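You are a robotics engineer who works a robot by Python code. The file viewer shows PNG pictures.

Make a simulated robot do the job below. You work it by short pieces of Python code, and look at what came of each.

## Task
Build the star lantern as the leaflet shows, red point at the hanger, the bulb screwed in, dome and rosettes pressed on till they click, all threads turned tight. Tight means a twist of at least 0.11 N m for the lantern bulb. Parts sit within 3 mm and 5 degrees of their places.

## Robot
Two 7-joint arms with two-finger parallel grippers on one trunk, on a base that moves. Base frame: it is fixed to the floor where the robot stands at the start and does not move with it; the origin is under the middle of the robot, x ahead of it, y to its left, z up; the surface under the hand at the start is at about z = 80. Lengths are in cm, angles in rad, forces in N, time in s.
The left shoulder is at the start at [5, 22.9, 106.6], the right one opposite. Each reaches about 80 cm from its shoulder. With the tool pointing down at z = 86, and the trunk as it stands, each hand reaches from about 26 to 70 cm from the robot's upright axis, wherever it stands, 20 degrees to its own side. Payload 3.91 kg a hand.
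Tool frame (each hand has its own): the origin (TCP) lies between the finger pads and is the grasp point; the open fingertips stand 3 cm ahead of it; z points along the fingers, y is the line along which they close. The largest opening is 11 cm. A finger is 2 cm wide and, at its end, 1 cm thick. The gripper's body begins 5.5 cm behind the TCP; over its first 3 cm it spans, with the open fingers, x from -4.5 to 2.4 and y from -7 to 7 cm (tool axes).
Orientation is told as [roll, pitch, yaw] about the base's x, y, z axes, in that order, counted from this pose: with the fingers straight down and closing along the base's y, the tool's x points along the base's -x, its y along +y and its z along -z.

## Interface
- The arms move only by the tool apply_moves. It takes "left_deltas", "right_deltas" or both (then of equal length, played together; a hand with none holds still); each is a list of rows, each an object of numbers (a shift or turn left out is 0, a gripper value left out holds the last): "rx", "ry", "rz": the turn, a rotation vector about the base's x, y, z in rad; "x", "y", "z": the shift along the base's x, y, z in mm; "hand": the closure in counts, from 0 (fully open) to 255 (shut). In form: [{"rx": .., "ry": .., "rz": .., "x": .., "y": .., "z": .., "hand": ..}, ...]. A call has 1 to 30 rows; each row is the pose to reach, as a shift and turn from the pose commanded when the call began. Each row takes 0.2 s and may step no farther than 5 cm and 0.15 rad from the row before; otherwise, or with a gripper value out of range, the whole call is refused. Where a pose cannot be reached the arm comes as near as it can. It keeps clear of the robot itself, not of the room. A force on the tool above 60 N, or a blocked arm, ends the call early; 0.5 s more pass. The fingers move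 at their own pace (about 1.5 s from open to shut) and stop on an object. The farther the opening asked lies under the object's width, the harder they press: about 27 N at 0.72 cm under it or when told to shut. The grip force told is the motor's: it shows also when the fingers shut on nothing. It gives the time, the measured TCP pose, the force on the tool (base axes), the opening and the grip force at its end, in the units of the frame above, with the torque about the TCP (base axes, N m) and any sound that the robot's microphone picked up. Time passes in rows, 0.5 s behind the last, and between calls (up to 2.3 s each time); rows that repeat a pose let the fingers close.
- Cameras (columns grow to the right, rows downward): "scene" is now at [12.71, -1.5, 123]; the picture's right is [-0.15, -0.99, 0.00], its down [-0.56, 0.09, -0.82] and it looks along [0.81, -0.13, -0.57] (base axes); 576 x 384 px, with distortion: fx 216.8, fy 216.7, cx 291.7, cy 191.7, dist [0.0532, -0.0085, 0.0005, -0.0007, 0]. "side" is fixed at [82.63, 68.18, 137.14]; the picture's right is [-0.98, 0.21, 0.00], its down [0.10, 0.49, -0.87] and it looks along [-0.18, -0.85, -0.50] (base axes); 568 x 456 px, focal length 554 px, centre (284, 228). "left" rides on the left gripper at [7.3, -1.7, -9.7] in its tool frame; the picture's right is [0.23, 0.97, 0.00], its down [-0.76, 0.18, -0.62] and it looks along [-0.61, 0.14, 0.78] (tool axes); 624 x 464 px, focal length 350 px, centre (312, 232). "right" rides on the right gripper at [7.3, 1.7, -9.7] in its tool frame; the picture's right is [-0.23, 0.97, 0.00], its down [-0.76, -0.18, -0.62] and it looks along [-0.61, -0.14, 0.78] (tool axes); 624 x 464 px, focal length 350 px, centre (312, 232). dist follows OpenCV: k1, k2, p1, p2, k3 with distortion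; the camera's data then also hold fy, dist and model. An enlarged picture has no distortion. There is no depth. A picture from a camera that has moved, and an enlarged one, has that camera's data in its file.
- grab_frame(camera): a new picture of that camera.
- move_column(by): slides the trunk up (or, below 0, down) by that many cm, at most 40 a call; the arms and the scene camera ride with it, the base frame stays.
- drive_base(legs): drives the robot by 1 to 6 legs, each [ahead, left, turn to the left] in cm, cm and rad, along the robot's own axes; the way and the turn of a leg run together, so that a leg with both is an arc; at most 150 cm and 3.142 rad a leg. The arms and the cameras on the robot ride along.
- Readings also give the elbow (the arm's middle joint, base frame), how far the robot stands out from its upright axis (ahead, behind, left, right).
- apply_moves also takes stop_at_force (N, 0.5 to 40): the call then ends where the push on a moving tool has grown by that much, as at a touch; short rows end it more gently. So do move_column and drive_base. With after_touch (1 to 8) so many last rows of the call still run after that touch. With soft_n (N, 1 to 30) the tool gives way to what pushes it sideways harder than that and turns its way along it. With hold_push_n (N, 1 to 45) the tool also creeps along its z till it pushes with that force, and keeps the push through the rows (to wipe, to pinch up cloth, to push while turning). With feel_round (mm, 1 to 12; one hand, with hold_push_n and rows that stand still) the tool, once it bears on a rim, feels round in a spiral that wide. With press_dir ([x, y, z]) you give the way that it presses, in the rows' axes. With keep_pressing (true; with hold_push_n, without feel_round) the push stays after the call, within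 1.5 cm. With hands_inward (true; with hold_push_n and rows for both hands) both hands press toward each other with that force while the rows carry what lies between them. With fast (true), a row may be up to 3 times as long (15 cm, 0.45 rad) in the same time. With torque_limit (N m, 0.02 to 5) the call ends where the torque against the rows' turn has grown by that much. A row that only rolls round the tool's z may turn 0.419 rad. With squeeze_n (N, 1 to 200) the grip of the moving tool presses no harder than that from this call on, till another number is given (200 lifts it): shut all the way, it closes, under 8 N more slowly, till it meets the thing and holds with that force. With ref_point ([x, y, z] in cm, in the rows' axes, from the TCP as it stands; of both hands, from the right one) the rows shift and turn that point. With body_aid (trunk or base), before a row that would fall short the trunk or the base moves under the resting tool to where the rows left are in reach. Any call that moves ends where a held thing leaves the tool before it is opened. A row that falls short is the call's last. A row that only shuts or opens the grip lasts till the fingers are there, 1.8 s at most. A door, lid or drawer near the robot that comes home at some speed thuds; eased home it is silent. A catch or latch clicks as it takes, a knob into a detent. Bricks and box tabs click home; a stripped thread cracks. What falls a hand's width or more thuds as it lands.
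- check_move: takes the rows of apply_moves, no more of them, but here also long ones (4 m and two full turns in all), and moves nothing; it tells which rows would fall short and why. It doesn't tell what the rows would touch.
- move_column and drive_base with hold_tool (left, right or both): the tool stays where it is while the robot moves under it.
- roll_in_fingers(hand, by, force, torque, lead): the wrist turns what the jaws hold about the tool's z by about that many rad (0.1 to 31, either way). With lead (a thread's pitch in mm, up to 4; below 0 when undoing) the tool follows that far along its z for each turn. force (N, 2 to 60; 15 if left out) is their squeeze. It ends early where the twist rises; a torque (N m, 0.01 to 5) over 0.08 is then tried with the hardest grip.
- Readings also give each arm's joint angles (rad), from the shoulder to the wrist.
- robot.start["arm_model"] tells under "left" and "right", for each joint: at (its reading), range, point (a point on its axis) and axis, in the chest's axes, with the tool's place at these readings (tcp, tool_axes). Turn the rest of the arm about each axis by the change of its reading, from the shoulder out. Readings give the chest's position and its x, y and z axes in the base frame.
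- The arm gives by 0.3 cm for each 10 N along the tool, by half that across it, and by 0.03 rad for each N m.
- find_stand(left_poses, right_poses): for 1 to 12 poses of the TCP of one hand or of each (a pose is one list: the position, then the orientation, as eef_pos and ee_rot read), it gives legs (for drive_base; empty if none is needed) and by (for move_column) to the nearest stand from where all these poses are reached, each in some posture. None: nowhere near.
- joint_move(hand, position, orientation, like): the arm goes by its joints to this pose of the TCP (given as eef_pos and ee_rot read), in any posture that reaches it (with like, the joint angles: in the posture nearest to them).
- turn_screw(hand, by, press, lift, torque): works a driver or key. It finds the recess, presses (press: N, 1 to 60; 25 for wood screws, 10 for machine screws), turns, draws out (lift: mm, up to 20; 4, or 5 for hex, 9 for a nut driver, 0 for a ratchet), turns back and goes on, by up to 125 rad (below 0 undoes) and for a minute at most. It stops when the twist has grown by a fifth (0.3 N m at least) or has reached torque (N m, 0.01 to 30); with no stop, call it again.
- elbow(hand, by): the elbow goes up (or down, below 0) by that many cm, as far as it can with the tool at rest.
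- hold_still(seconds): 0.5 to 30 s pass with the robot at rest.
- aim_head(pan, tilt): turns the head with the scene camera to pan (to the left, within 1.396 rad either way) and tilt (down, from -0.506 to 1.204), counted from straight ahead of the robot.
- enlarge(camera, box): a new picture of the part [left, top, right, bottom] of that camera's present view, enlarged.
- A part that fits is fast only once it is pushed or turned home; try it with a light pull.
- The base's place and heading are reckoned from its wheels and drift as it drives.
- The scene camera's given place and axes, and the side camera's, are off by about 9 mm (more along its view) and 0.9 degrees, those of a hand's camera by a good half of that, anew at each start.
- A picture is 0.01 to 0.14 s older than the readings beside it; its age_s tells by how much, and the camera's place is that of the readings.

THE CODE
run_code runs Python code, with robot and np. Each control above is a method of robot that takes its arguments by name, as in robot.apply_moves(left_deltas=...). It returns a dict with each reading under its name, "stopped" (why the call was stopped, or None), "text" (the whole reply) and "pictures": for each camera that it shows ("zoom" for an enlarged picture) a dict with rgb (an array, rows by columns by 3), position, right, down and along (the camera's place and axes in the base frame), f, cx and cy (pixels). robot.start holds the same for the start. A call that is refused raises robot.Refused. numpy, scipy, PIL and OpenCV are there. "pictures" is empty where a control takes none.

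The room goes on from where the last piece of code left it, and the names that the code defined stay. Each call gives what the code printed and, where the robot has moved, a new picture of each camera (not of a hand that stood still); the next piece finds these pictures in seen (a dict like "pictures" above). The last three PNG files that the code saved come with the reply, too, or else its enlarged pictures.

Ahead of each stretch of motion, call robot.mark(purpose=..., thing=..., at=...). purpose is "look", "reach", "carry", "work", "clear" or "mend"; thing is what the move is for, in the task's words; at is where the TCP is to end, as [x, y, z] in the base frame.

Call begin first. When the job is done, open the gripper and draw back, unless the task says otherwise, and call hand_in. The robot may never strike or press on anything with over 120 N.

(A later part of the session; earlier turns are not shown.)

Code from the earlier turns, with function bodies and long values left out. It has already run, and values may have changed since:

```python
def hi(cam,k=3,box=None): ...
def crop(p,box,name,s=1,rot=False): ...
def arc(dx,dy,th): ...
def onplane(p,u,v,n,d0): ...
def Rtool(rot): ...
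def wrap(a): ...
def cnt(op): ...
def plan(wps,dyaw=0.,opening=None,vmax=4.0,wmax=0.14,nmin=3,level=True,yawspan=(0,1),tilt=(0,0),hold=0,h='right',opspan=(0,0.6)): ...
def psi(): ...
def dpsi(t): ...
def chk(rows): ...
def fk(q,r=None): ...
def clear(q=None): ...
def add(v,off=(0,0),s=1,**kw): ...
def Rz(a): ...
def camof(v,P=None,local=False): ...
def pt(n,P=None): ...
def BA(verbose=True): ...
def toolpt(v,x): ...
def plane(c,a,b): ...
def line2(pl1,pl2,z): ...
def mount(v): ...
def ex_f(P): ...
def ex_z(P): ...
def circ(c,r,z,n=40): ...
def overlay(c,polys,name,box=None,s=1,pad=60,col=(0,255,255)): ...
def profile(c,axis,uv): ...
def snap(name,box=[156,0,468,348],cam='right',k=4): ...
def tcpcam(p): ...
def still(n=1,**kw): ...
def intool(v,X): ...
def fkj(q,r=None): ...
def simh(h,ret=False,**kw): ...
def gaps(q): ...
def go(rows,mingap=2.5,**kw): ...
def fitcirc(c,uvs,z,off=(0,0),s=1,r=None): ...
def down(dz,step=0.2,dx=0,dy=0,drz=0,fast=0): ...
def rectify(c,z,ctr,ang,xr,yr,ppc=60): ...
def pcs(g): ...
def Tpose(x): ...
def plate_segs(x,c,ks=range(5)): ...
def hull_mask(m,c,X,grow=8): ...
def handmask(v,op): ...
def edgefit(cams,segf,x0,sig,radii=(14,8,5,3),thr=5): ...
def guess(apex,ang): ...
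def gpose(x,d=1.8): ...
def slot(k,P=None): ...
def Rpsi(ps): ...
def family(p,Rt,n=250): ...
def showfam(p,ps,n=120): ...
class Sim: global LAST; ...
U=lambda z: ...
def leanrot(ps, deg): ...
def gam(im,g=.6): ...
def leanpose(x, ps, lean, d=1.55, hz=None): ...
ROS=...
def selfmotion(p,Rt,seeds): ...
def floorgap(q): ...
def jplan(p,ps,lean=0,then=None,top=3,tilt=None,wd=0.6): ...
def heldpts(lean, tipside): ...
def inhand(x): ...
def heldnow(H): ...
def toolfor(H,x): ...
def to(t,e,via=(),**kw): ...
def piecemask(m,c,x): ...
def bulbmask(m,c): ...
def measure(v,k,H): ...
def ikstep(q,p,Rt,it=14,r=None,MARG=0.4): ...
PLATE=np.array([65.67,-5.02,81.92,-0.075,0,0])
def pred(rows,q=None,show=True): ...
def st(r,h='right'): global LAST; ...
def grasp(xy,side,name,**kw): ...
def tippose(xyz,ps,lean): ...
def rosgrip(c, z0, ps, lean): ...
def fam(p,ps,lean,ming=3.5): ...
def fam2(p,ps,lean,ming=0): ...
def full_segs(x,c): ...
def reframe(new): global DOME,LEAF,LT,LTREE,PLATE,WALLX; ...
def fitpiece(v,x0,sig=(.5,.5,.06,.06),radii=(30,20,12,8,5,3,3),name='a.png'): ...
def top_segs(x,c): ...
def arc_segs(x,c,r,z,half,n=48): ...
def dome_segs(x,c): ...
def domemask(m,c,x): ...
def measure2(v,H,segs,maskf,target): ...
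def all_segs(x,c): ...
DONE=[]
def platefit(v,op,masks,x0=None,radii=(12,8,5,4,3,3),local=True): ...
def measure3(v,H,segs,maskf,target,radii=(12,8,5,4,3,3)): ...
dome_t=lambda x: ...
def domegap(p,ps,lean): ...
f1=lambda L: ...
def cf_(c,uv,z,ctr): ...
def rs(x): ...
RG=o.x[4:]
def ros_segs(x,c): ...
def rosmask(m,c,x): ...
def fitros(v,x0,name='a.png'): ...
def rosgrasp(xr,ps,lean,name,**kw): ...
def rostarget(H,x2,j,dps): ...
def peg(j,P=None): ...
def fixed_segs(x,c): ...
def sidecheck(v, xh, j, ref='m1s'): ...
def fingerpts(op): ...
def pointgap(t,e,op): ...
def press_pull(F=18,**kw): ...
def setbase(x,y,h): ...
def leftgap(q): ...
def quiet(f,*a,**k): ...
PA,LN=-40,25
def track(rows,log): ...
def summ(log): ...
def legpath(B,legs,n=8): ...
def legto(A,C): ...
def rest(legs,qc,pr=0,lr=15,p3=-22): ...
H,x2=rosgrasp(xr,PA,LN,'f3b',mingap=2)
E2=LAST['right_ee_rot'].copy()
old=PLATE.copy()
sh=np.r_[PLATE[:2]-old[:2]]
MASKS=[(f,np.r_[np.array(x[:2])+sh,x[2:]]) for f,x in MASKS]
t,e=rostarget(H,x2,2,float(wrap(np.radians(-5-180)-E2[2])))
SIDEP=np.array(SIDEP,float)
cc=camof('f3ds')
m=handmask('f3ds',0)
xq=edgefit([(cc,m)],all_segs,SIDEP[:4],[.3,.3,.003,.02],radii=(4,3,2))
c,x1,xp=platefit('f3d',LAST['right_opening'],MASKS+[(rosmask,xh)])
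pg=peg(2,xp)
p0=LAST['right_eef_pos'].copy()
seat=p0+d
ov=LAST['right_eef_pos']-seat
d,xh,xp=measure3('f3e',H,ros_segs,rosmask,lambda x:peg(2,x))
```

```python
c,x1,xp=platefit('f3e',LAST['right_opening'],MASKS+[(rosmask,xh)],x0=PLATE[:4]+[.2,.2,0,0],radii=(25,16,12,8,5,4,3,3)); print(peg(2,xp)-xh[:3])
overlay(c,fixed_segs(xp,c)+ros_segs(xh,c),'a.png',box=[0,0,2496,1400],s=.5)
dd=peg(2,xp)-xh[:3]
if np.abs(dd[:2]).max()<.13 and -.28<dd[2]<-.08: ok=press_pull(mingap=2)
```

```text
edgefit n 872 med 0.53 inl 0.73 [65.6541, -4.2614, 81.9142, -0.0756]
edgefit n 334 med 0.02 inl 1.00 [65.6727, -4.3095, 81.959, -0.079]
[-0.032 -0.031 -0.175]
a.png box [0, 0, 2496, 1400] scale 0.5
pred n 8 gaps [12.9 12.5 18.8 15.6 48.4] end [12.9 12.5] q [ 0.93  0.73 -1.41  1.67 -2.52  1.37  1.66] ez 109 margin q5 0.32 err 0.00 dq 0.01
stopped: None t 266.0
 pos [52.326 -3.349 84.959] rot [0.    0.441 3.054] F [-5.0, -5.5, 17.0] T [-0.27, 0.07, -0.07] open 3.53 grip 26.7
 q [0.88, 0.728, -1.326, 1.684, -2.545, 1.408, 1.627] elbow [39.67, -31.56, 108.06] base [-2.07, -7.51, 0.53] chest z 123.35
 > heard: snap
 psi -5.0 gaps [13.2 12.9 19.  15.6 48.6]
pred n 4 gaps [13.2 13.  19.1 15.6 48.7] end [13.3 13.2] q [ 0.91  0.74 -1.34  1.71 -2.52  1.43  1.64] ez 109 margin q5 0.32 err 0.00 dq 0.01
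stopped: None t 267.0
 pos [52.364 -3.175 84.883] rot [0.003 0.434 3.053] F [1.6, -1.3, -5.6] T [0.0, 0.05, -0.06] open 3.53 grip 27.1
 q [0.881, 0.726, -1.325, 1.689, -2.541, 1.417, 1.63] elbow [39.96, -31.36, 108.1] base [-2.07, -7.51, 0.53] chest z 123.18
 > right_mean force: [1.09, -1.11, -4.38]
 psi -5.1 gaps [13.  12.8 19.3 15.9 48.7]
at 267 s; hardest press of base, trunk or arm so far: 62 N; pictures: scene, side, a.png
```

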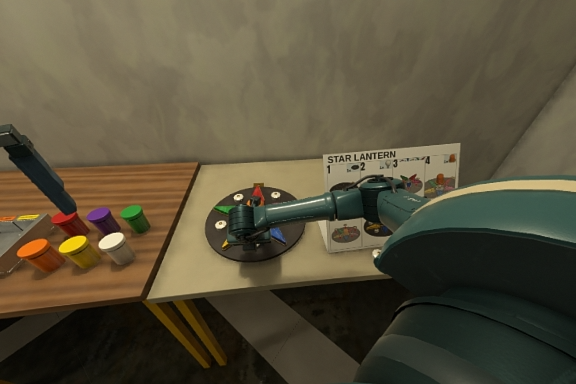

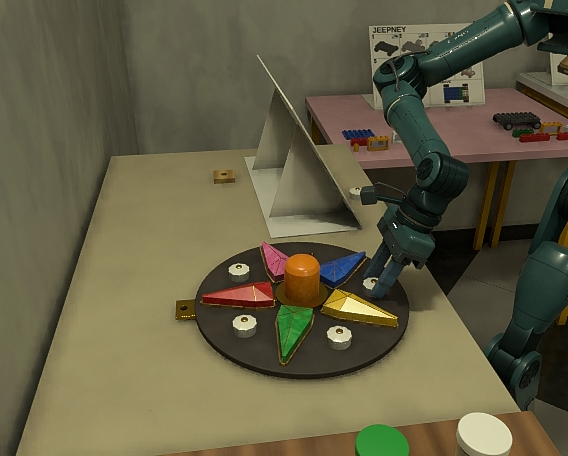

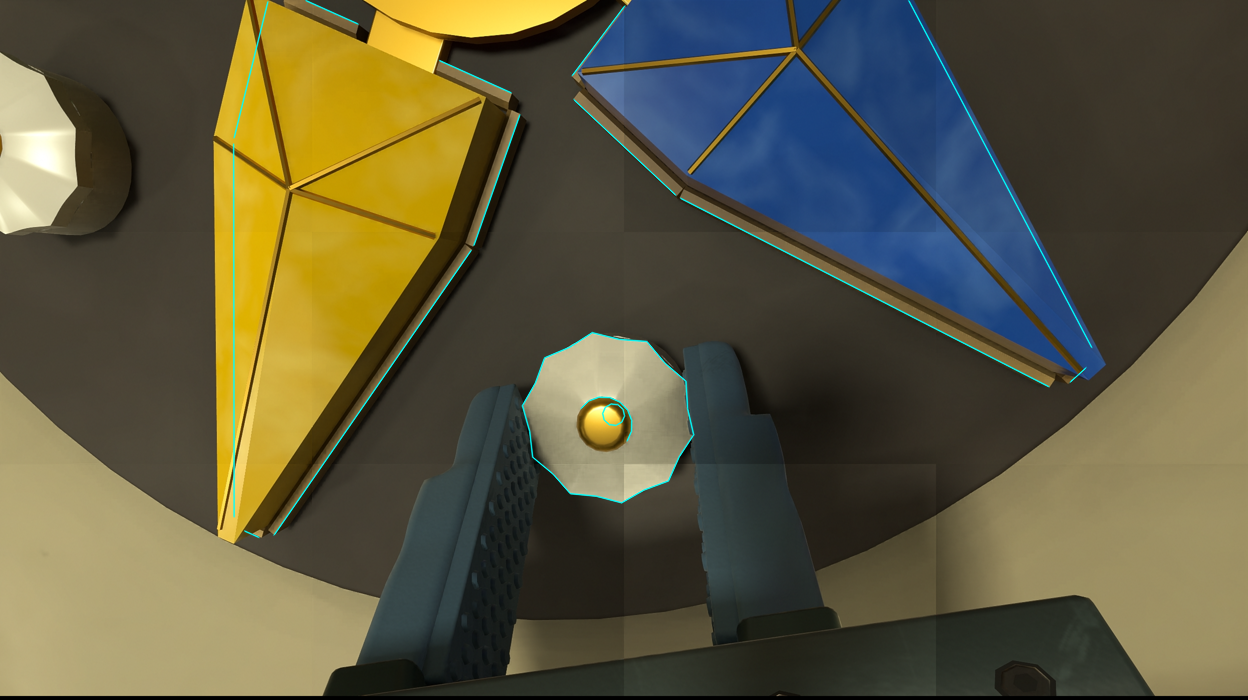

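```python
DONE.append(2); MASKS.append((rosmask,peg(2)))
snap('s4',[142,228,426,456],cam='side'); cc=camof('s4'); m=handmask('s4',0)
for f,x in MASKS: f(m,cc,x)
xq=edgefit([(cc,m)],all_segs,np.r_[SIDEP[:4],0,0],[.3,.3,.1,.02,.01,.01],radii=(8,6,4,3,2)); print(xq)
LR=16; tl5=leanrot(0,LR); g5=rosgrip(ROS['rosr'],80.07,-2,LR); print(ROS['rosr'],g5)
with Sim() as S:
    t=LAST['right_eef_pos'].copy()
    S.go(plan([t+U(4.5),[46,-13,91],[42.3,-28,90.5],g5+[-.7,0,4.5]],dpsi(-2),tilt=tl5),'reach'); print(leftgap(LAST['right_joint angles']))
    S.go(plan([g5+U(2),g5],dpsi(-2),tilt=tl5,vmax=1.6),'down'); q5=LAST['right_joint angles']
    for p3 in (-10,-22,-35,-45):
        S.setq(q5); t=rosgrip(peg(3),81.44,p3,LR)
        S.go(plan([g5+[-.5,0,3],[42.3,-28,90],[48,-16.5,91.5],t+[-1.5,.5,5.5],t+U(2),t],dpsi(p3),tilt=tl5,yawspan=(.3,.9)),'peg3'); print(p3,pointgap(t,LAST['right_ee_rot'],5.2).round(1),domegap(t,p3,LR),gaps(LAST['right_joint angles']))
```

```text
edgefit n 518 med 0.42 inl 0.99 [65.3721, -4.4366, 81.8932, -0.0817, 0.0004, 0.0049]
[65.372 -4.437 81.893 -0.082  0.     0.005]
[ 43.71  -40.013  81.975] [ 42.991 -39.987  83.479]
reach pred n 18 gaps [13.  12.8 11.5  5.5 48.5] end [36.3 15.8] q [ 0.57  1.91 -1.52  2.14 -2.32  0.53  1.33] ez 130 margin q4 0.16 err 0.00 dq 0.07
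29.5419183061438
down pred n 6 gaps [32.7 13.2  8.9  3.1 53.5] end [32.7 13.2] q [ 0.58  1.78 -1.59  2.02 -2.45  0.5   1.43] ez 127 margin q4 0.37 err 0.00 dq 0.02
peg3 pred n 18 gaps [15.4  4.9  5.4  3.2 38.1] end [15.4  4.9] q [ 0.88  0.99 -1.23  1.52 -2.21  1.22  1.3 ] ez 112 margin q4 0.19 err 0.00 dq 0.07
-10 [ 7.4 12.8  5.8  0.7  2.3] 3.193485434223947 [15.44   4.937  5.409  4.043 38.109]
peg3 pred n 18 gaps [14.9  5.4  6.3  3.2 38.5] end [14.9  5.4] q [ 0.88  0.95 -1.22  1.49 -2.23  1.29  1.5 ] ez 111 margin q4 0.19 err 0.00 dq 0.07
-22 [ 6.7 12.5  5.6  1.   1.7] 2.9948596756129966 [14.949  5.362  6.302  4.32  38.535]
peg3 pred n 18 gaps [14.4  5.6  7.2  3.2 39.2] end [14.4  5.6] q [ 0.9   0.91 -1.21  1.44 -2.23  1.36  1.71] ez 111 margin q4 0.19 err 0.00 dq 0.08
-35 [ 6.2 11.9  6.   1.6  1.3] 2.3654612512015567 [14.429  5.635  7.202  4.977 39.188]
peg3 pred n 18 gaps [14.1  5.7  7.8  3.2 39.1] end [14.1  5.7] q [ 0.9   0.87 -1.2   1.4  -2.23  1.42  1.86] ez 111 margin q4 0.19 err 0.00 dq 0.08
-45 [ 5.9 11.6  6.5  2.1  1.3] 1.4744291057579655 [14.064  5.721  7.829  5.584 39.148]
at 267 s; hardest press of base, trunk or arm so far: 62 N; pictures: 1178_zoom.png, 1179_zoom.png, 1180_zoom.png
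```

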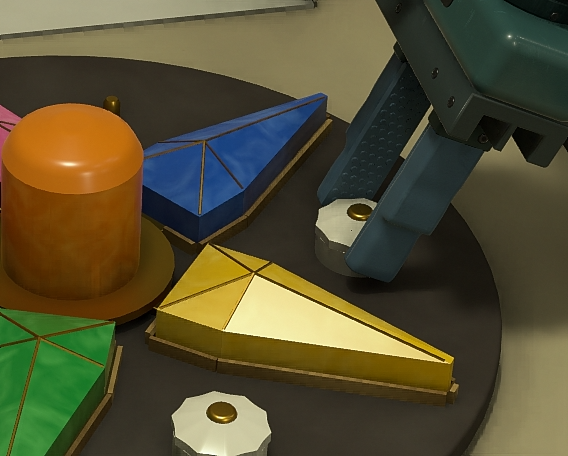

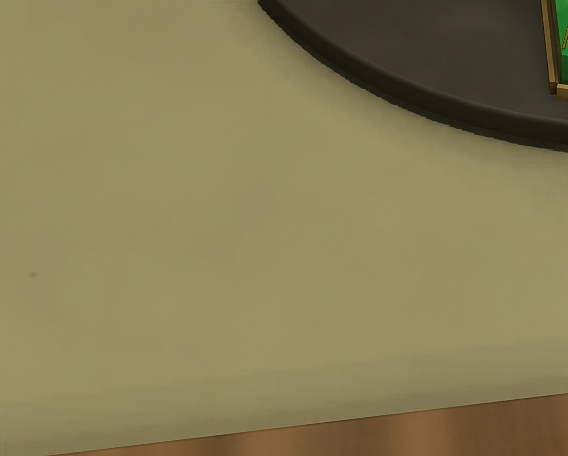

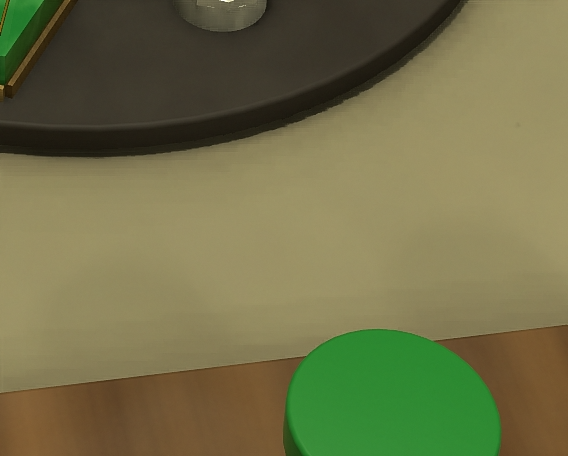

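```python
t=LAST['right_eef_pos'].copy()
robot.mark(purpose="clear",thing="rosette",at=t.round(1).tolist())
r=go([dict(x=0,y=0,z=-1.3),dict(x=0,y=0,z=-1.3,hand=cnt(5.3))],mingap=2)
t=LAST['right_eef_pos'].copy()
robot.mark(purpose="reach",thing="rosette",at=g5.round(1).tolist())
r=go(plan([t+U(4.5),[46,-13,91],[42.3,-28,90.5],g5+[-.7,0,4.5]],dpsi(-2),tilt=tl5),mingap=2)
snap('r5a'); xr=fitros('r5a',[*ROS['rosr'][:2],79.95]); print(xr, ROS['rosr'])
snap('s5',[142,228,426,456],cam='side'); cc=camof('s5'); m=handmask('s5',0)
for f,x in MASKS: f(m,cc,x)
xq=edgefit([(cc,m)],all_segs,np.r_[SIDEP[:4],0,0],[.3,.3,.1,.02,.01,.01],radii=(8,6,4,3,2)); print(xq)
```

```text
pred n 2 gaps [12.9 12.8 19.3 15.9 48.7] end [12.9 12.8] q [ 0.89  0.73 -1.34  1.69 -2.54  1.41  1.64] ez 108 margin q5 0.32 err 0.00 dq 0.01
stopped: None t 268.3
 pos [52.196 -3.111 85.049] rot [0.002 0.432 3.052] F [-0.5, -0.3, 0.9] T [0.02, 0.0, -0.02] open 5.26 grip 0.0
 q [0.88, 0.728, -1.325, 1.693, -2.541, 1.417, 1.63] elbow [39.59, -31.78, 108.13] base [-2.07, -7.51, 0.53] chest z 123.28
 psi -5.1 gaps [13.  12.8 19.1 15.7 48.7]
pred n 18 gaps [13.  12.9 11.3  5.4 48.5] end [36.2 15.6] q [ 0.57  1.91 -1.52  2.13 -2.32  0.53  1.33] ez 130 margin q4 0.17 err 0.00 dq 0.06
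stopped: None t 273.0
 pos [ 42.217 -40.04   88.011] rot [0.002 0.279 3.105] F [0.3, 0.7, -0.1] T [0.02, 0.01, 0.02] open 5.26 grip 0.0
 q [0.546, 1.906, -1.501, 2.135, -2.332, 0.525, 1.342] elbow [25.01, -52.48, 130.53] base [-2.07, -7.51, 0.53] chest z 123.28
 psi -2.1 gaps [36.1 15.7 11.4  5.5 54. ]
r5a mount [ 7.303  1.707 -9.689] [-0. -0. -0.]
edgefit n 127 med 0.02 inl 1.00 [43.4619, -39.7615, 79.987, 0.3436]
a.png box [1030, 502, 1396, 883] scale 2
[ 43.462 -39.762  79.987   0.344] [ 43.71  -40.013  81.975]
edgefit n 518 med 0.44 inl 0.99 [65.3706, -4.4276, 81.8873, -0.0827, 0.0004, 0.0045]
[65.371 -4.428 81.887 -0.083  0.     0.005]
at 273 s; hardest press of base, trunk or arm so far: 62 N; pictures: scene, right, side, a.png
```

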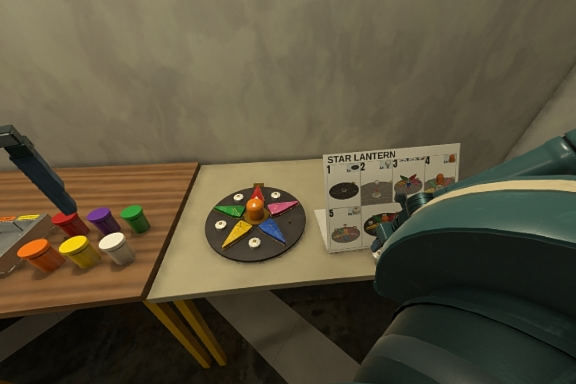

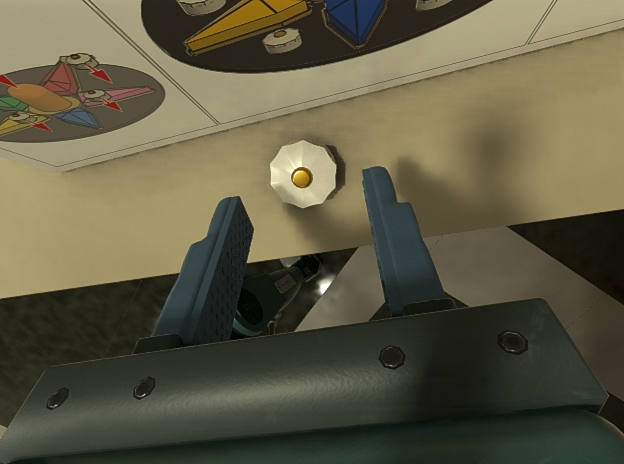

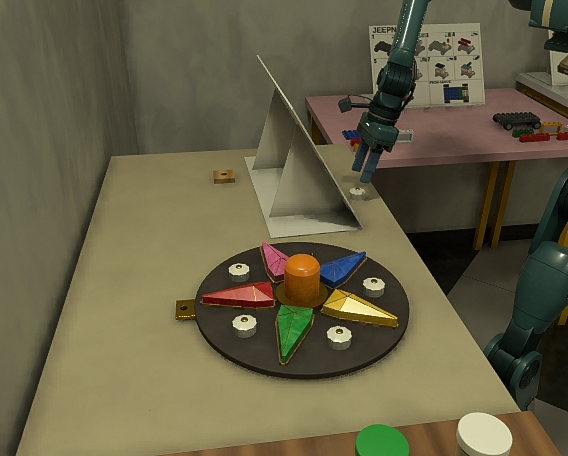

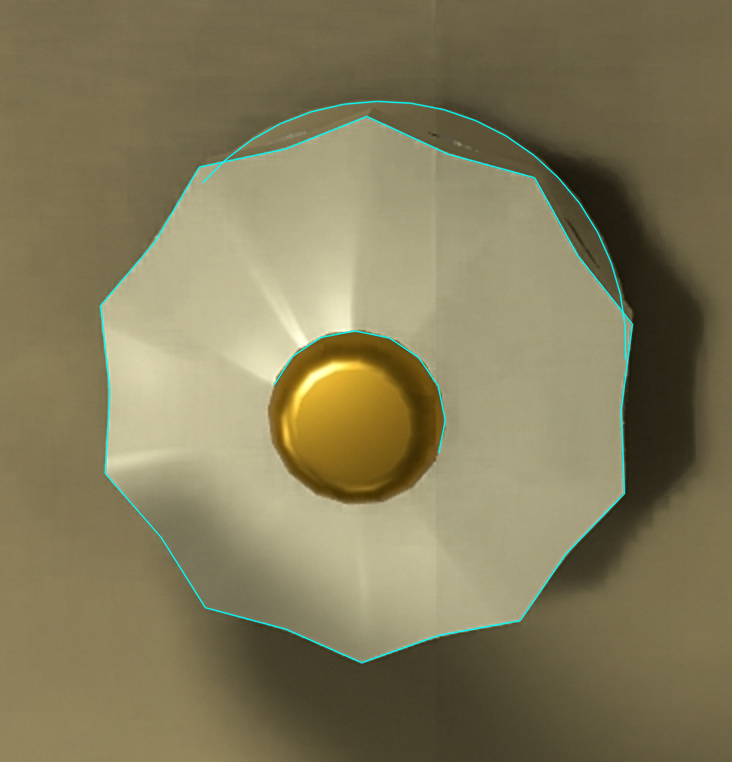

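```python
xq=edgefit([(cc,m)],all_segs,xq[:4]*[1,1,0,1]+[0,0,81.92,0],[.3,.3,.003,.02],radii=(6,4,3,2)); dP=xq-[65.438,-4.5025,81.92,-.0751]; print(dP)
PLATE[:4]+=dP*[1,1,0,1]; SIDEP[:4]=xq
MASKS=[(MASKS[0][0],np.r_[PLATE[:2],MASKS[0][1][2]])]+[(rosmask,peg(j)) for j in DONE]
H,x2=rosgrasp(xr,-2,LR,'r5b',mingap=2)
g=LAST['right_eef_pos'].copy()
t,e=rostarget(H,x2,3,dpsi(-28)); print(t,e,pointgap(t,e,5.2),domegap(t,-28,LR))
rows=to(t+U(1.8),e,via=[g+[-.5,0,3],[42.3,-28,90],[48,-16.5,91.5],t+[-1.5,.5,5.5]],yawspan=(.3,.9)); pred(rows)
print(np.array([[r_['x'],r_['y'],r_['z']] for r_ in rows])/10+g)
```

```text
edgefit n 519 med 0.47 inl 1.00 [65.3854, -4.3912, 81.92, -0.0818]
[-0.053  0.111 -0.    -0.007]
pred n 6 gaps [32.4 13.1  8.8  3.1 53.5] end [32.4 13.1] q [ 0.56  1.77 -1.58  2.02 -2.47  0.51  1.46] ez 127 margin q4 0.38 err 0.00 dq 0.02
stopped: None t 274.6
 pos [ 42.98  -39.708  83.511] rot [-0.005  0.282  3.106] F [-0.1, 0.2, 0.1] T [-0.03, 0.02, 0.03] open 5.26 grip 0.1
 q [0.557, 1.766, -1.573, 2.021, -2.461, 0.504, 1.449] elbow [27.04, -52.46, 126.91] base [-2.07, -7.51, 0.53] chest z 123.28
 psi -2.1 gaps [32.3 13.   8.7  3.  53.4]
pred n 1 gaps [32.3 13.   8.7  3.  53.4] end [32.3 13. ] q [ 0.56  1.77 -1.57  2.02 -2.46  0.5   1.45] ez 127 margin q5 0.40 err 0.00 dq 0.00
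stopped: None t 275.4
 pos [ 42.981 -39.685  83.531] rot [-0.005  0.282  3.106] F [0.7, -0.7, -0.6] T [0.03, -0.03, 0.0] open 3.53 grip 27.4
 q [0.557, 1.766, -1.571, 2.023, -2.461, 0.506, 1.449] elbow [27.04, -52.46, 126.91] base [-2.07, -7.51, 0.53] chest z 123.28
 > right_mean force: [0.01, 0.02, -0.08]
 psi -2.1 gaps [32.3 13.   8.8  3.  53.4]
r5b mount [ 7.304  1.707 -9.69 ] [-0.  0.  0.]
edgefit n 120 med 0.04 inl 1.00 [43.6266, -39.6971, 79.9741, 0.3451]
c.png box [997, 608, 1435, 1060] scale 2
in hand [-0.368  0.008  3.596]
[ 60.157 -15.297  84.877] [-0.005  0.282  2.653] [ 6.298 12.239  5.602  1.3    1.436] 2.682781759083675
pred n 17 gaps [14.8  6.   6.8  3.1 38.8] end [14.8  6. ] q [ 0.9   0.94 -1.19  1.5  -2.23  1.36  1.6 ] ez 112 margin q4 0.19 err 0.00 dq 0.08
[[ 42.877 -39.685  84.121]
 [ 42.578 -39.685  85.803]
 [ 42.434 -39.317  87.251]
 [ 42.364 -36.903  88.36 ]
 [ 42.321 -33.223  89.16 ]
 [ 42.302 -29.441  89.762]
 [ 42.446 -26.351  90.279]
 [ 43.363 -23.02   90.773]
 [ 44.885 -19.827  91.185]
 [ 46.734 -17.391  91.445]
 [ 48.756 -16.233  91.49 ]
 [ 51.924 -15.536  91.343]
 [ 55.528 -15.034  91.015]
 [ 58.32  -14.804  90.497]
 [ 59.543 -14.941  89.032]
 [ 60.038 -15.197  87.274]
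 [ 60.157 -15.297  86.677]]
at 275 s; hardest press of base, trunk or arm so far: 62 N; pictures: scene, right, side, c.png
```

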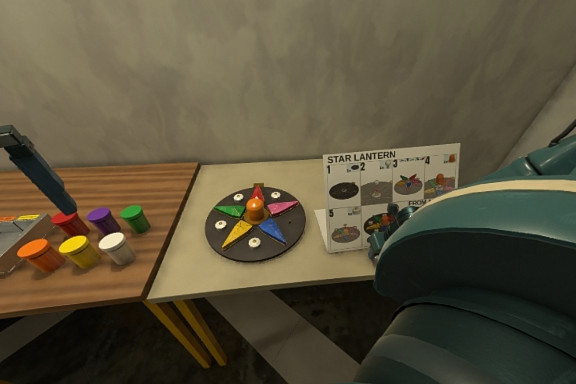

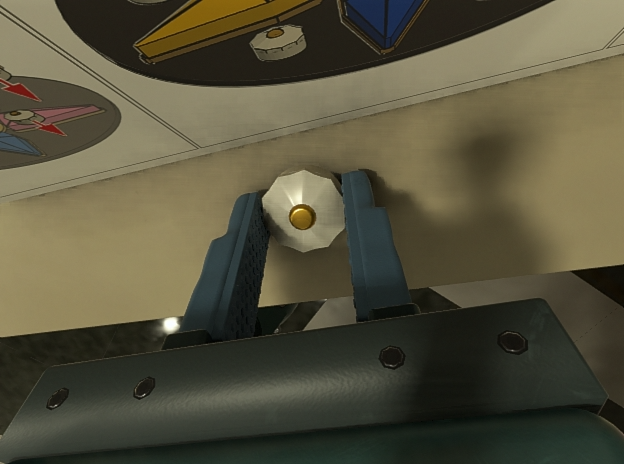

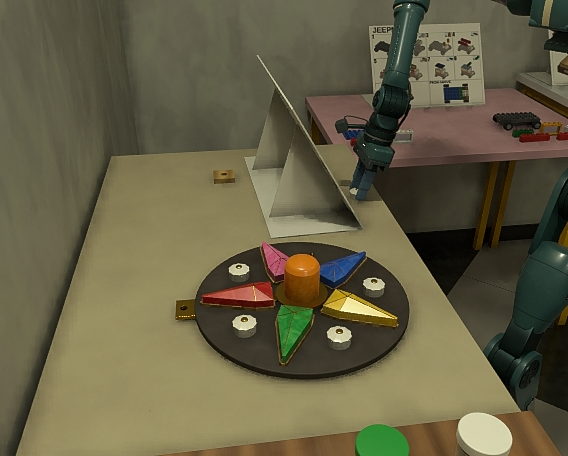

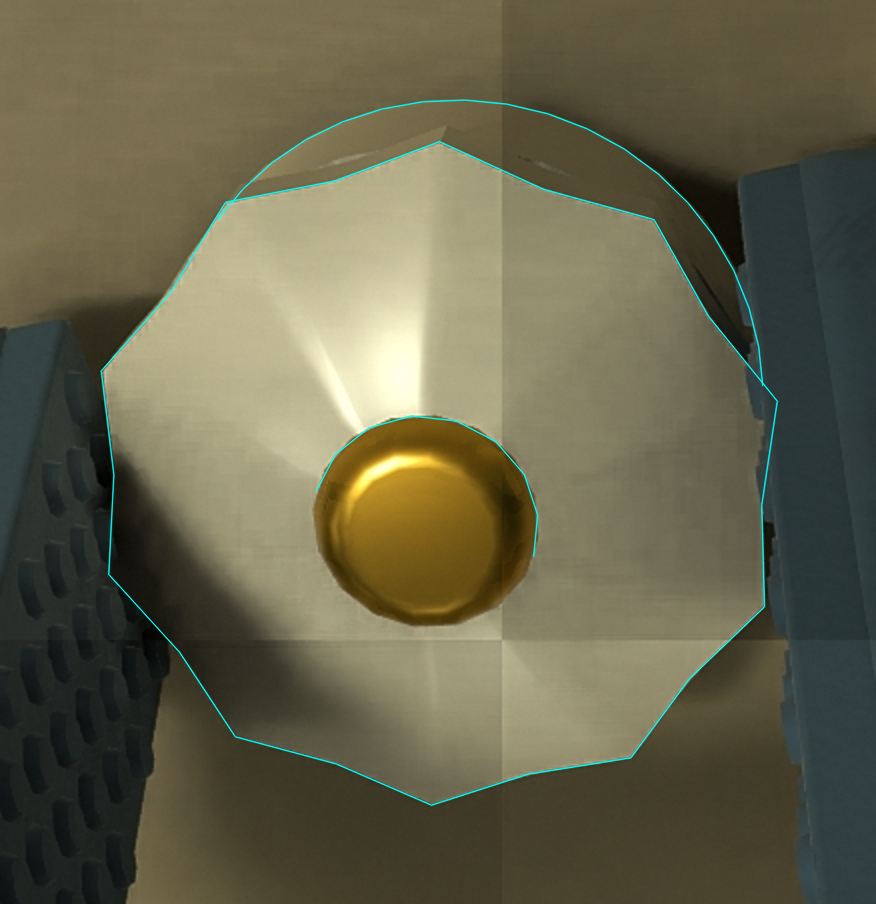

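```python
robot.mark(purpose="carry",thing="rosette",at=t.round(1).tolist())
r=go(rows,mingap=2)
d,xh,xp=measure3('r5c',H,ros_segs,rosmask,lambda x:peg(3,x),radii=(30,20,12,8,5,4,3,3)); print(xp,PLATE)
```

```text
pred n 17 gaps [14.8  6.   6.8  3.1 38.8] end [14.8  6. ] q [ 0.9   0.94 -1.19  1.5  -2.23  1.36  1.6 ] ez 112 margin q4 0.19 err 0.00 dq 0.08
stopped: None t 279.3
 pos [ 60.15  -15.259  86.478] rot [-0.004  0.282  2.656] F [0.2, -0.1, 0.4] T [-0.01, -0.02, 0.01] open 3.53 grip 26.8
 q [0.89, 0.939, -1.183, 1.499, -2.232, 1.36, 1.592] elbow [39.33, -37.19, 111.91] base [-2.07, -7.51, 0.53] chest z 123.39
 psi -27.8 gaps [14.9  5.9  6.8  4.5 38.9]
r5c mount [ 7.303  1.706 -9.69 ] [-0. -0.  0.]
edgefit n 119 med 0.03 inl 0.97 [60.7257, -15.5566, 82.9209, -0.1052, -0.0014, 0.0006]
edgefit n 645 med 0.50 inl 0.91 [65.4918, -4.1814, 81.851, -0.0853]
edgefit n 276 med 0.01 inl 1.00 [65.5017, -4.1854, 81.8283, -0.0851]
slip in hand [ 0.002 -0.001 -0.001] tilt [-0.001  0.001] 
HAND CAM: seat - part [ 0.034  0.131 -1.693] (by points [ 0.021  0.136 -1.67 ] )
a.png box [0, 0, 2496, 1400] scale 0.5
edgefit n 518 med 0.49 inl 1.00 [65.3858, -4.3909, 81.9199, -0.0819]
b.png box [1139, 877, 1359, 1059] scale 3
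[65.502 -4.185 81.828 -0.085] [65.458 -4.342 81.92  -0.084  0.     0.   ]
at 279 s; hardest press of base, trunk or arm so far: 62 N; pictures: scene, right, side, a.png, b.png
```

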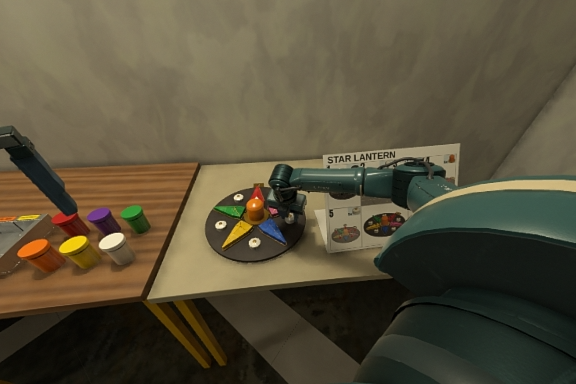

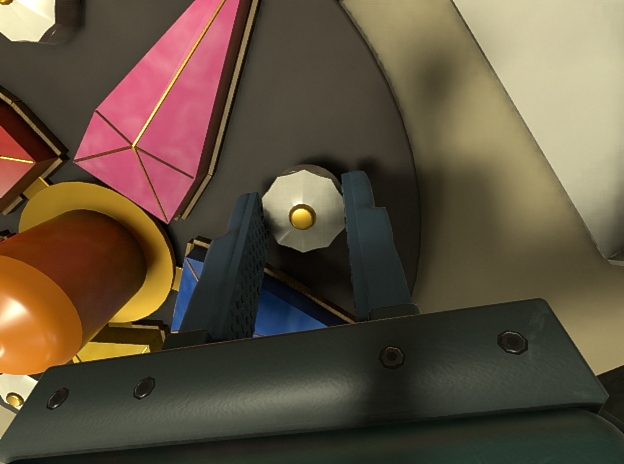

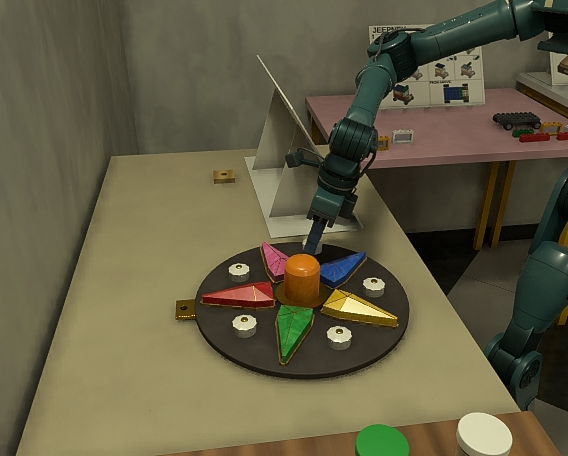

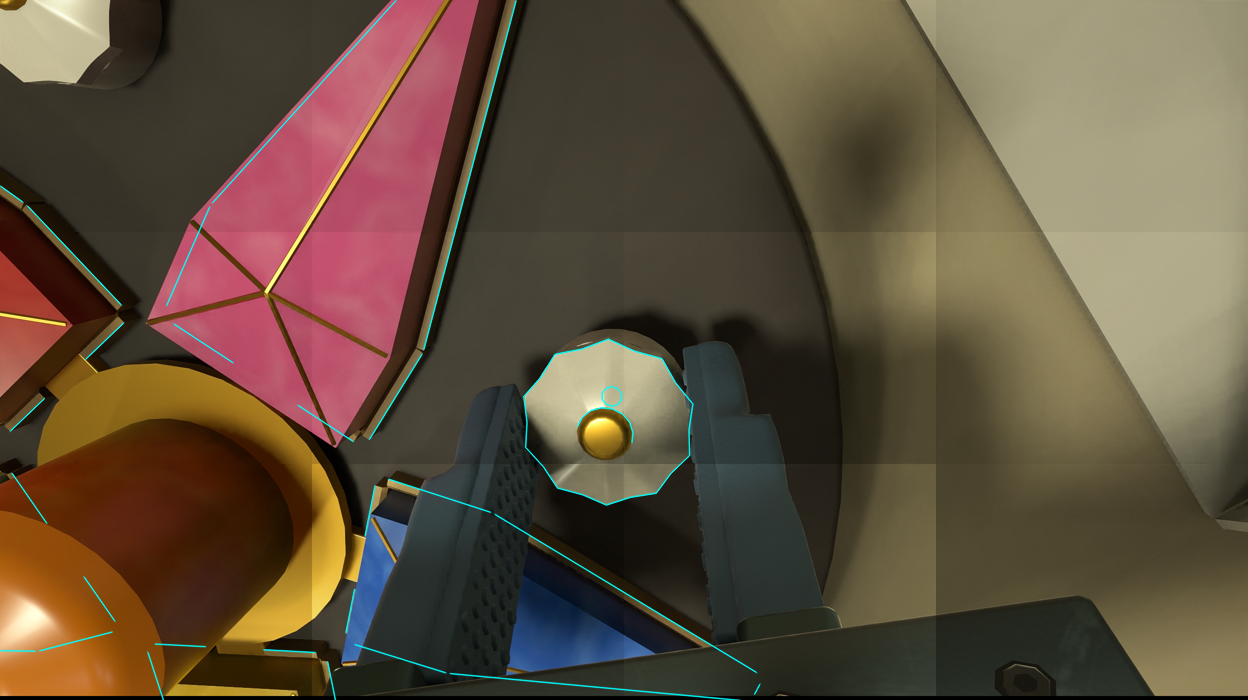

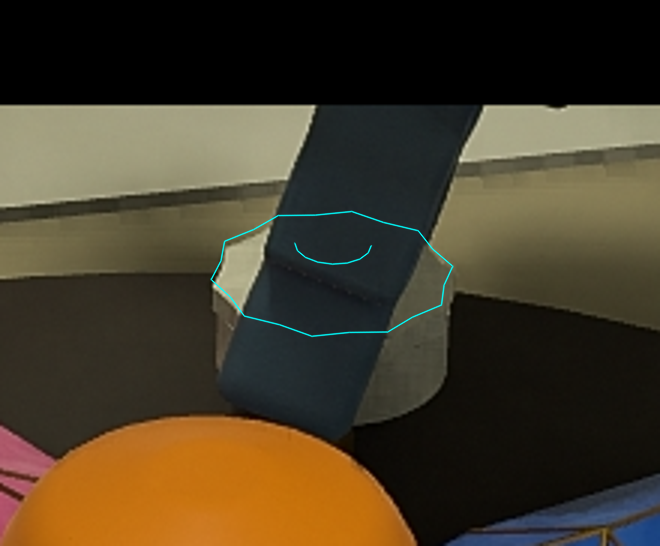

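```python
p0=LAST['right_eef_pos'].copy(); seat=p0+d
r=go(down(-d[2]+0.15,0.15,dx=d[0],dy=d[1],fast=0.3),stop_at_force=3.5,mingap=2)
ov=LAST['right_eef_pos']-seat; print('over seat',ov)
d,xh,xp=measure3('r5d',H,ros_segs,rosmask,lambda x:peg(3,x),radii=(30,20,12,8,5,4,3,3))
```

```text
pred n 12 gaps [14.7  5.5  6.8  4.5 38.8] end [14.7  5.5] q [ 0.87  0.91 -1.19  1.46 -2.25  1.32  1.59] ez 111 margin q5 0.61 err 0.00 dq 0.00
stopped: stopped in row 12 (right hand): the force on the tool changed by as much as was asked; the commanded pose now lies on the row's line, as far along as the tool got t 282.3
 pos [ 60.143 -15.218  85.074] rot [-0.004  0.285  2.654] F [1.0, -0.6, 1.4] T [0.0, -0.03, -0.01] open 3.53 grip 26.6
 q [0.869, 0.922, -1.192, 1.47, -2.253, 1.328, 1.597] elbow [39.16, -37.12, 111.12] base [-2.07, -7.51, 0.53] chest z 123.39
 psi -28.0 gaps [14.7  5.6  6.8  4.7 38.9]
over seat [-0.041 -0.09   0.288]
r5d mount [ 7.304  1.707 -9.69 ] [-0.  0.  0.]
edgefit n 119 med 0.01 inl 0.99 [60.7312, -15.5233, 81.517, -0.1073, -0.0025, -0.0027]
edgefit n 591 med 0.50 inl 0.88 [65.5228, -4.2283, 81.895, -0.0881]
edgefit n 255 med 0.03 inl 1.00 [65.5265, -4.2245, 81.8659, -0.0876]
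slip in hand [ 0.004 -0.003 -0.003] tilt [-0.002 -0.003] 
HAND CAM: seat - part [ 0.025  0.07  -0.251] (by points [ 0.015  0.069 -0.222] )
a.png box [0, 0, 2496, 1400] scale 0.5
edgefit n 518 med 0.49 inl 1.00 [65.3852, -4.3906, 81.9199, -0.0819]
b.png box [1139, 905, 1359, 1087] scale 3
at 282 s; hardest press of base, trunk or arm so far: 62 N; pictures: scene, right, side, a.png, b.png
```

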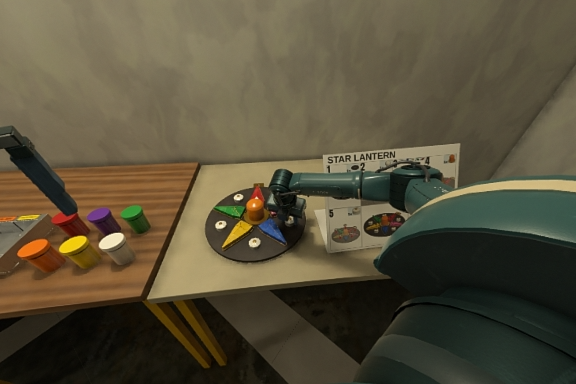

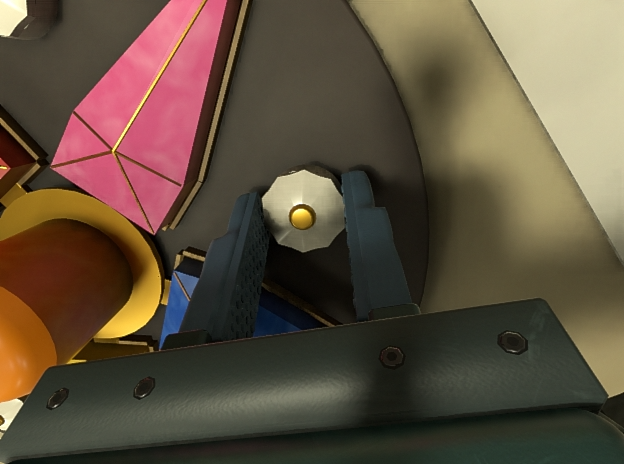

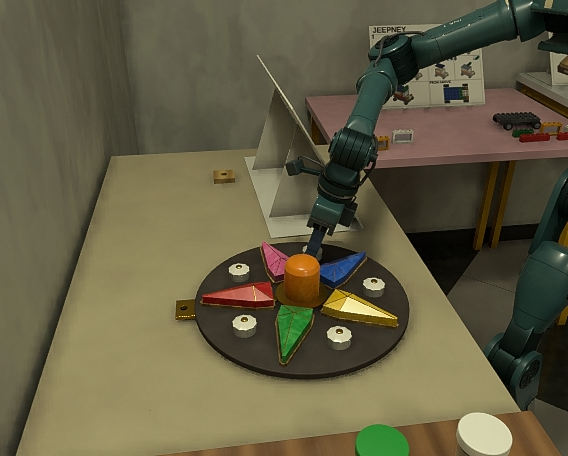

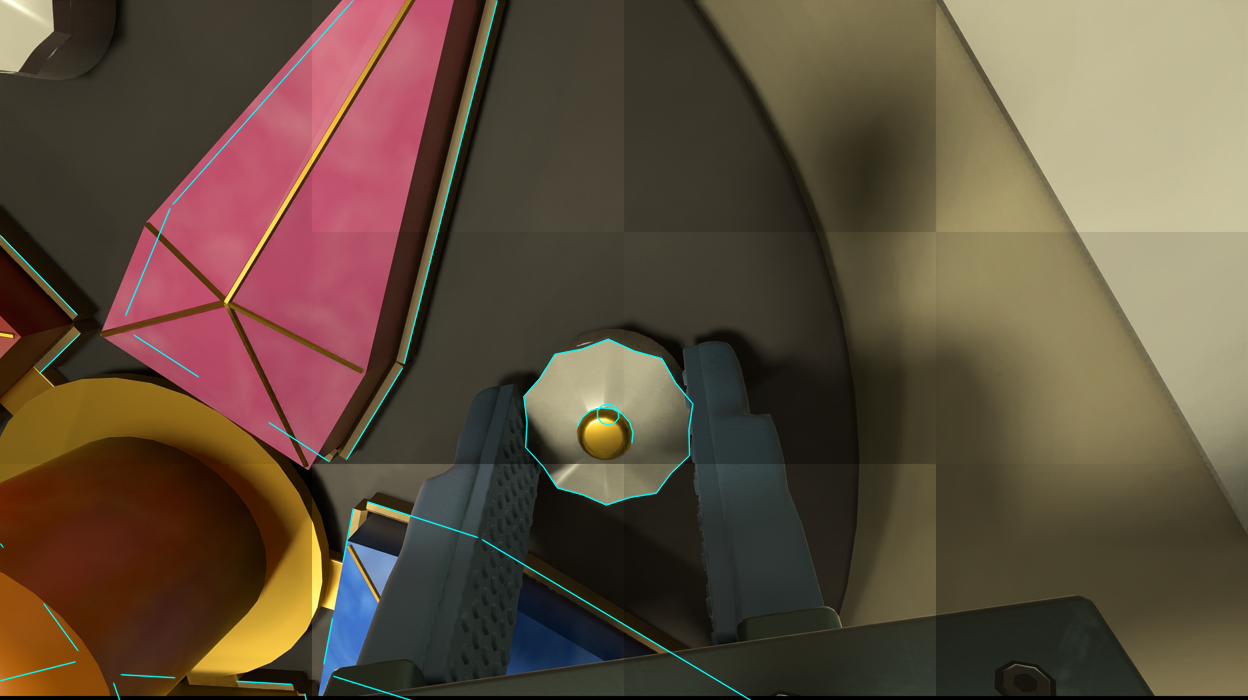

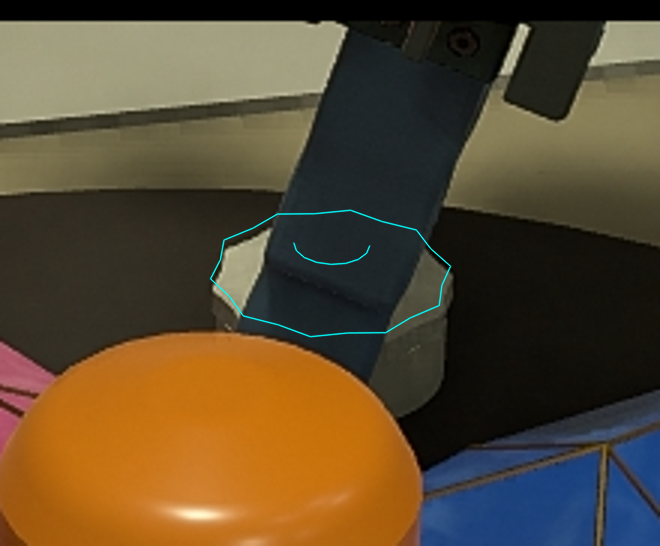

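```python
ok=press_pull(mingap=2)
```

```text
pred n 8 gaps [14.6  5.3  6.7  4.6 38.8] end [14.6  5.3] q [ 0.86  0.91 -1.2   1.45 -2.26  1.31  1.59] ez 111 margin q5 0.60 err 0.00 dq 0.00
stopped: None t 284.1
 pos [ 60.129 -15.162  84.955] rot [-0.009  0.289  2.653] F [-1.8, -1.4, 14.5] T [-0.1, 0.1, -0.04] open 3.53 grip 27.7
 q [0.867, 0.916, -1.19, 1.459, -2.258, 1.321, 1.595] elbow [39.09, -36.93, 110.81] base [-2.07, -7.51, 0.53] chest z 123.4
 > heard: snap
 psi -28.0 gaps [14.9  5.6  6.7  4.6 38.9]
pred n 4 gaps [14.9  5.7  6.7  4.5 39. ] end [15.   5.9] q [ 0.88  0.93 -1.18  1.49 -2.25  1.35  1.6 ] ez 111 margin q5 0.60 err 0.00 dq 0.01
stopped: None t 285.0
 pos [ 60.054 -15.215  85.009] rot [-0.005  0.287  2.654] F [1.4, 1.2, -4.6] T [0.04, -0.07, -0.02] open 3.53 grip 26.8
 q [0.867, 0.92, -1.19, 1.471, -2.257, 1.326, 1.6] elbow [39.47, -36.99, 110.92] base [-2.07, -7.51, 0.53] chest z 123.38
 > right_mean force: [2.06, 0.95, -4.08]
 psi -27.9 gaps [14.7  5.7  6.9  4.8 39. ]
at 285 s; hardest press of base, trunk or arm so far: 62 N; pictures: scene, side
```

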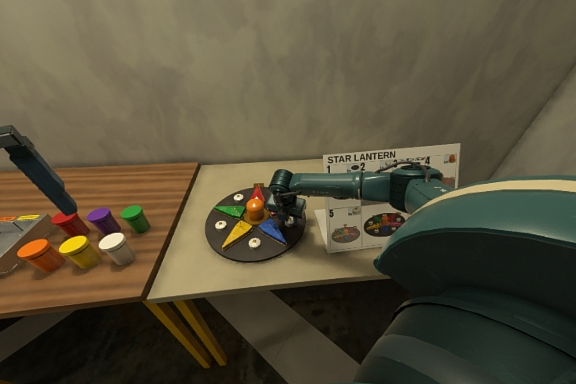

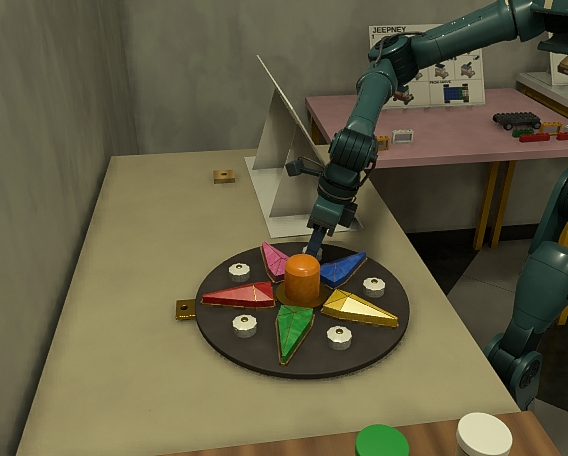

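```python
DONE.append(3); MASKS.append((rosmask,peg(3)))
t=LAST['right_eef_pos'].copy(); end=np.array([41,-19,100.])
with Sim() as S:
    S.go(plan([t+U(5),[52,-16,96],end],0,level=False,opening=11,opspan=(.3,1))); print(leftgap(LAST['right_joint angles'])); assert leftgap(LAST['right_joint angles'])>10
robot.mark(purpose="clear",thing="star lantern",at=end.tolist())
r=go([dict(x=0,y=0,z=-1.3),dict(x=0,y=0,z=-1.3,hand=cnt(5.2))],mingap=2)
t=LAST['right_eef_pos'].copy()
r=go(plan([t+U(5),[52,-16,96],end],0,level=False,opening=11,opspan=(.3,1)),mingap=2)
```

```text
pred n 11 gaps [14.7  5.7  6.9  3.9 39. ] end [22.  22.8] q [ 0.92  1.35 -1.11  2.44 -2.05  1.69  2.06] ez 119 margin q4 0.07 err 0.00 dq 0.09
24.15638998542426
pred n 2 gaps [14.7  5.6  6.9  4.8 39. ] end [14.7  5.6] q [ 0.87  0.92 -1.19  1.47 -2.26  1.32  1.6 ] ez 111 margin q5 0.60 err 0.00 dq 0.00
stopped: None t 285.8
 pos [ 60.033 -15.226  84.976] rot [-0.006  0.276  2.654] F [-0.4, -0.1, -0.2] T [0.01, 0.01, 0.01] open 5.27 grip 0.0
 q [0.869, 0.92, -1.187, 1.47, -2.246, 1.332, 1.592] elbow [39.43, -37.1, 110.71] base [-2.07, -7.51, 0.53] chest z 123.41
 psi -28.0 gaps [14.8  5.7  6.9  4.8 39. ]
pred n 11 gaps [14.8  5.8  6.9  3.9 39. ] end [22.  22.9] q [ 0.93  1.35 -1.11  2.44 -2.03  1.69  2.06] ez 119 margin q4 0.07 err 0.00 dq 0.08
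stopped: None t 288.3
 pos [ 41.025 -19.145 100.101] rot [-0.006  0.28   2.654] F [-0.2, -1.4, 0.4] T [0.0, -0.01, 0.01] open 10.96 grip 0.1
 q [0.866, 1.347, -1.047, 2.44, -2.044, 1.698, 2.047] elbow [34.57, -46.54, 118.53] base [-2.07, -7.51, 0.53] chest z 123.38
 psi -27.9 gaps [22.  22.8 19.6 14.8 57.7]
at 288 s; hardest press of base, trunk or arm so far: 62 N; pictures: scene, right, side
```

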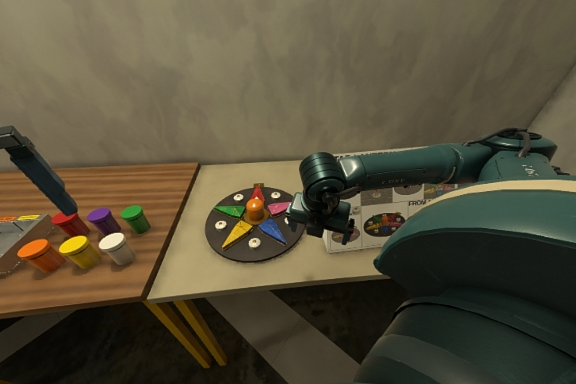

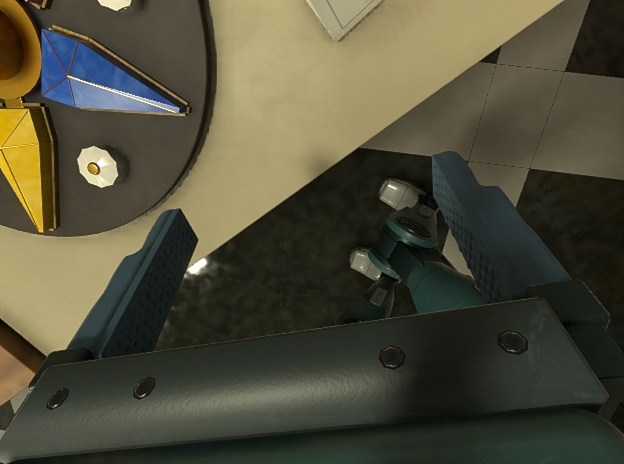

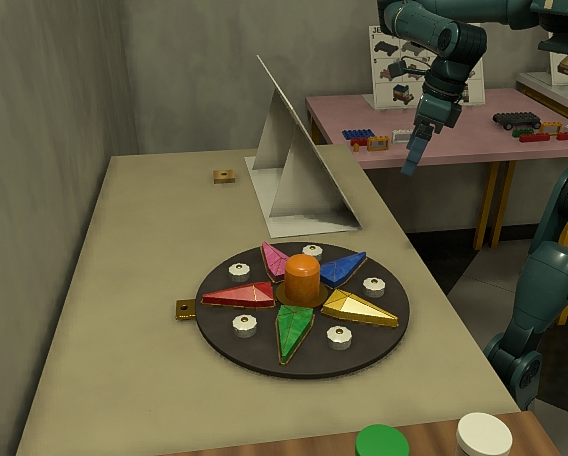

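```python
snap('fin',[142,228,426,456],cam='side'); cc=camof('fin'); m=handmask('fin',0)
for f,x in MASKS: f(m,cc,x)
xq=edgefit([(cc,m)],all_segs,SIDEP[:4],[.3,.3,.003,.02],radii=(8,6,4,3,2))
segs=all_segs(xq,cc)
for j in range(5):
    x=np.r_[peg(j,xq),0]; segs+=arc_segs(x,cc,RG[2],0,90)+arc_segs(x,cc,RG[3],RG[4],90)
overlay(cc,segs,'a.png',box=[680,930,1660,1530],s=1.5)
from PIL import Image
Image.fromarray(robot.enlarge(camera='scene',box=[190,178,322,266])['pictures']['zoom']['rgb']).resize((1152,768),Image.LANCZOS).save('b.png')
Image.fromarray(robot.enlarge(camera='scene',box=[320,196,416,260])['pictures']['zoom']['rgb']).resize((1152,768),Image.LANCZOS).save('c.png')
```

```text
edgefit n 518 med 0.49 inl 1.00 [65.3544, -4.3899, 81.9199, -0.0838]
a.png box [680, 930, 1660, 1530] scale 1.5
at 288 s; hardest press of base, trunk or arm so far: 62 N; pictures: a.png, b.png, c.png
```

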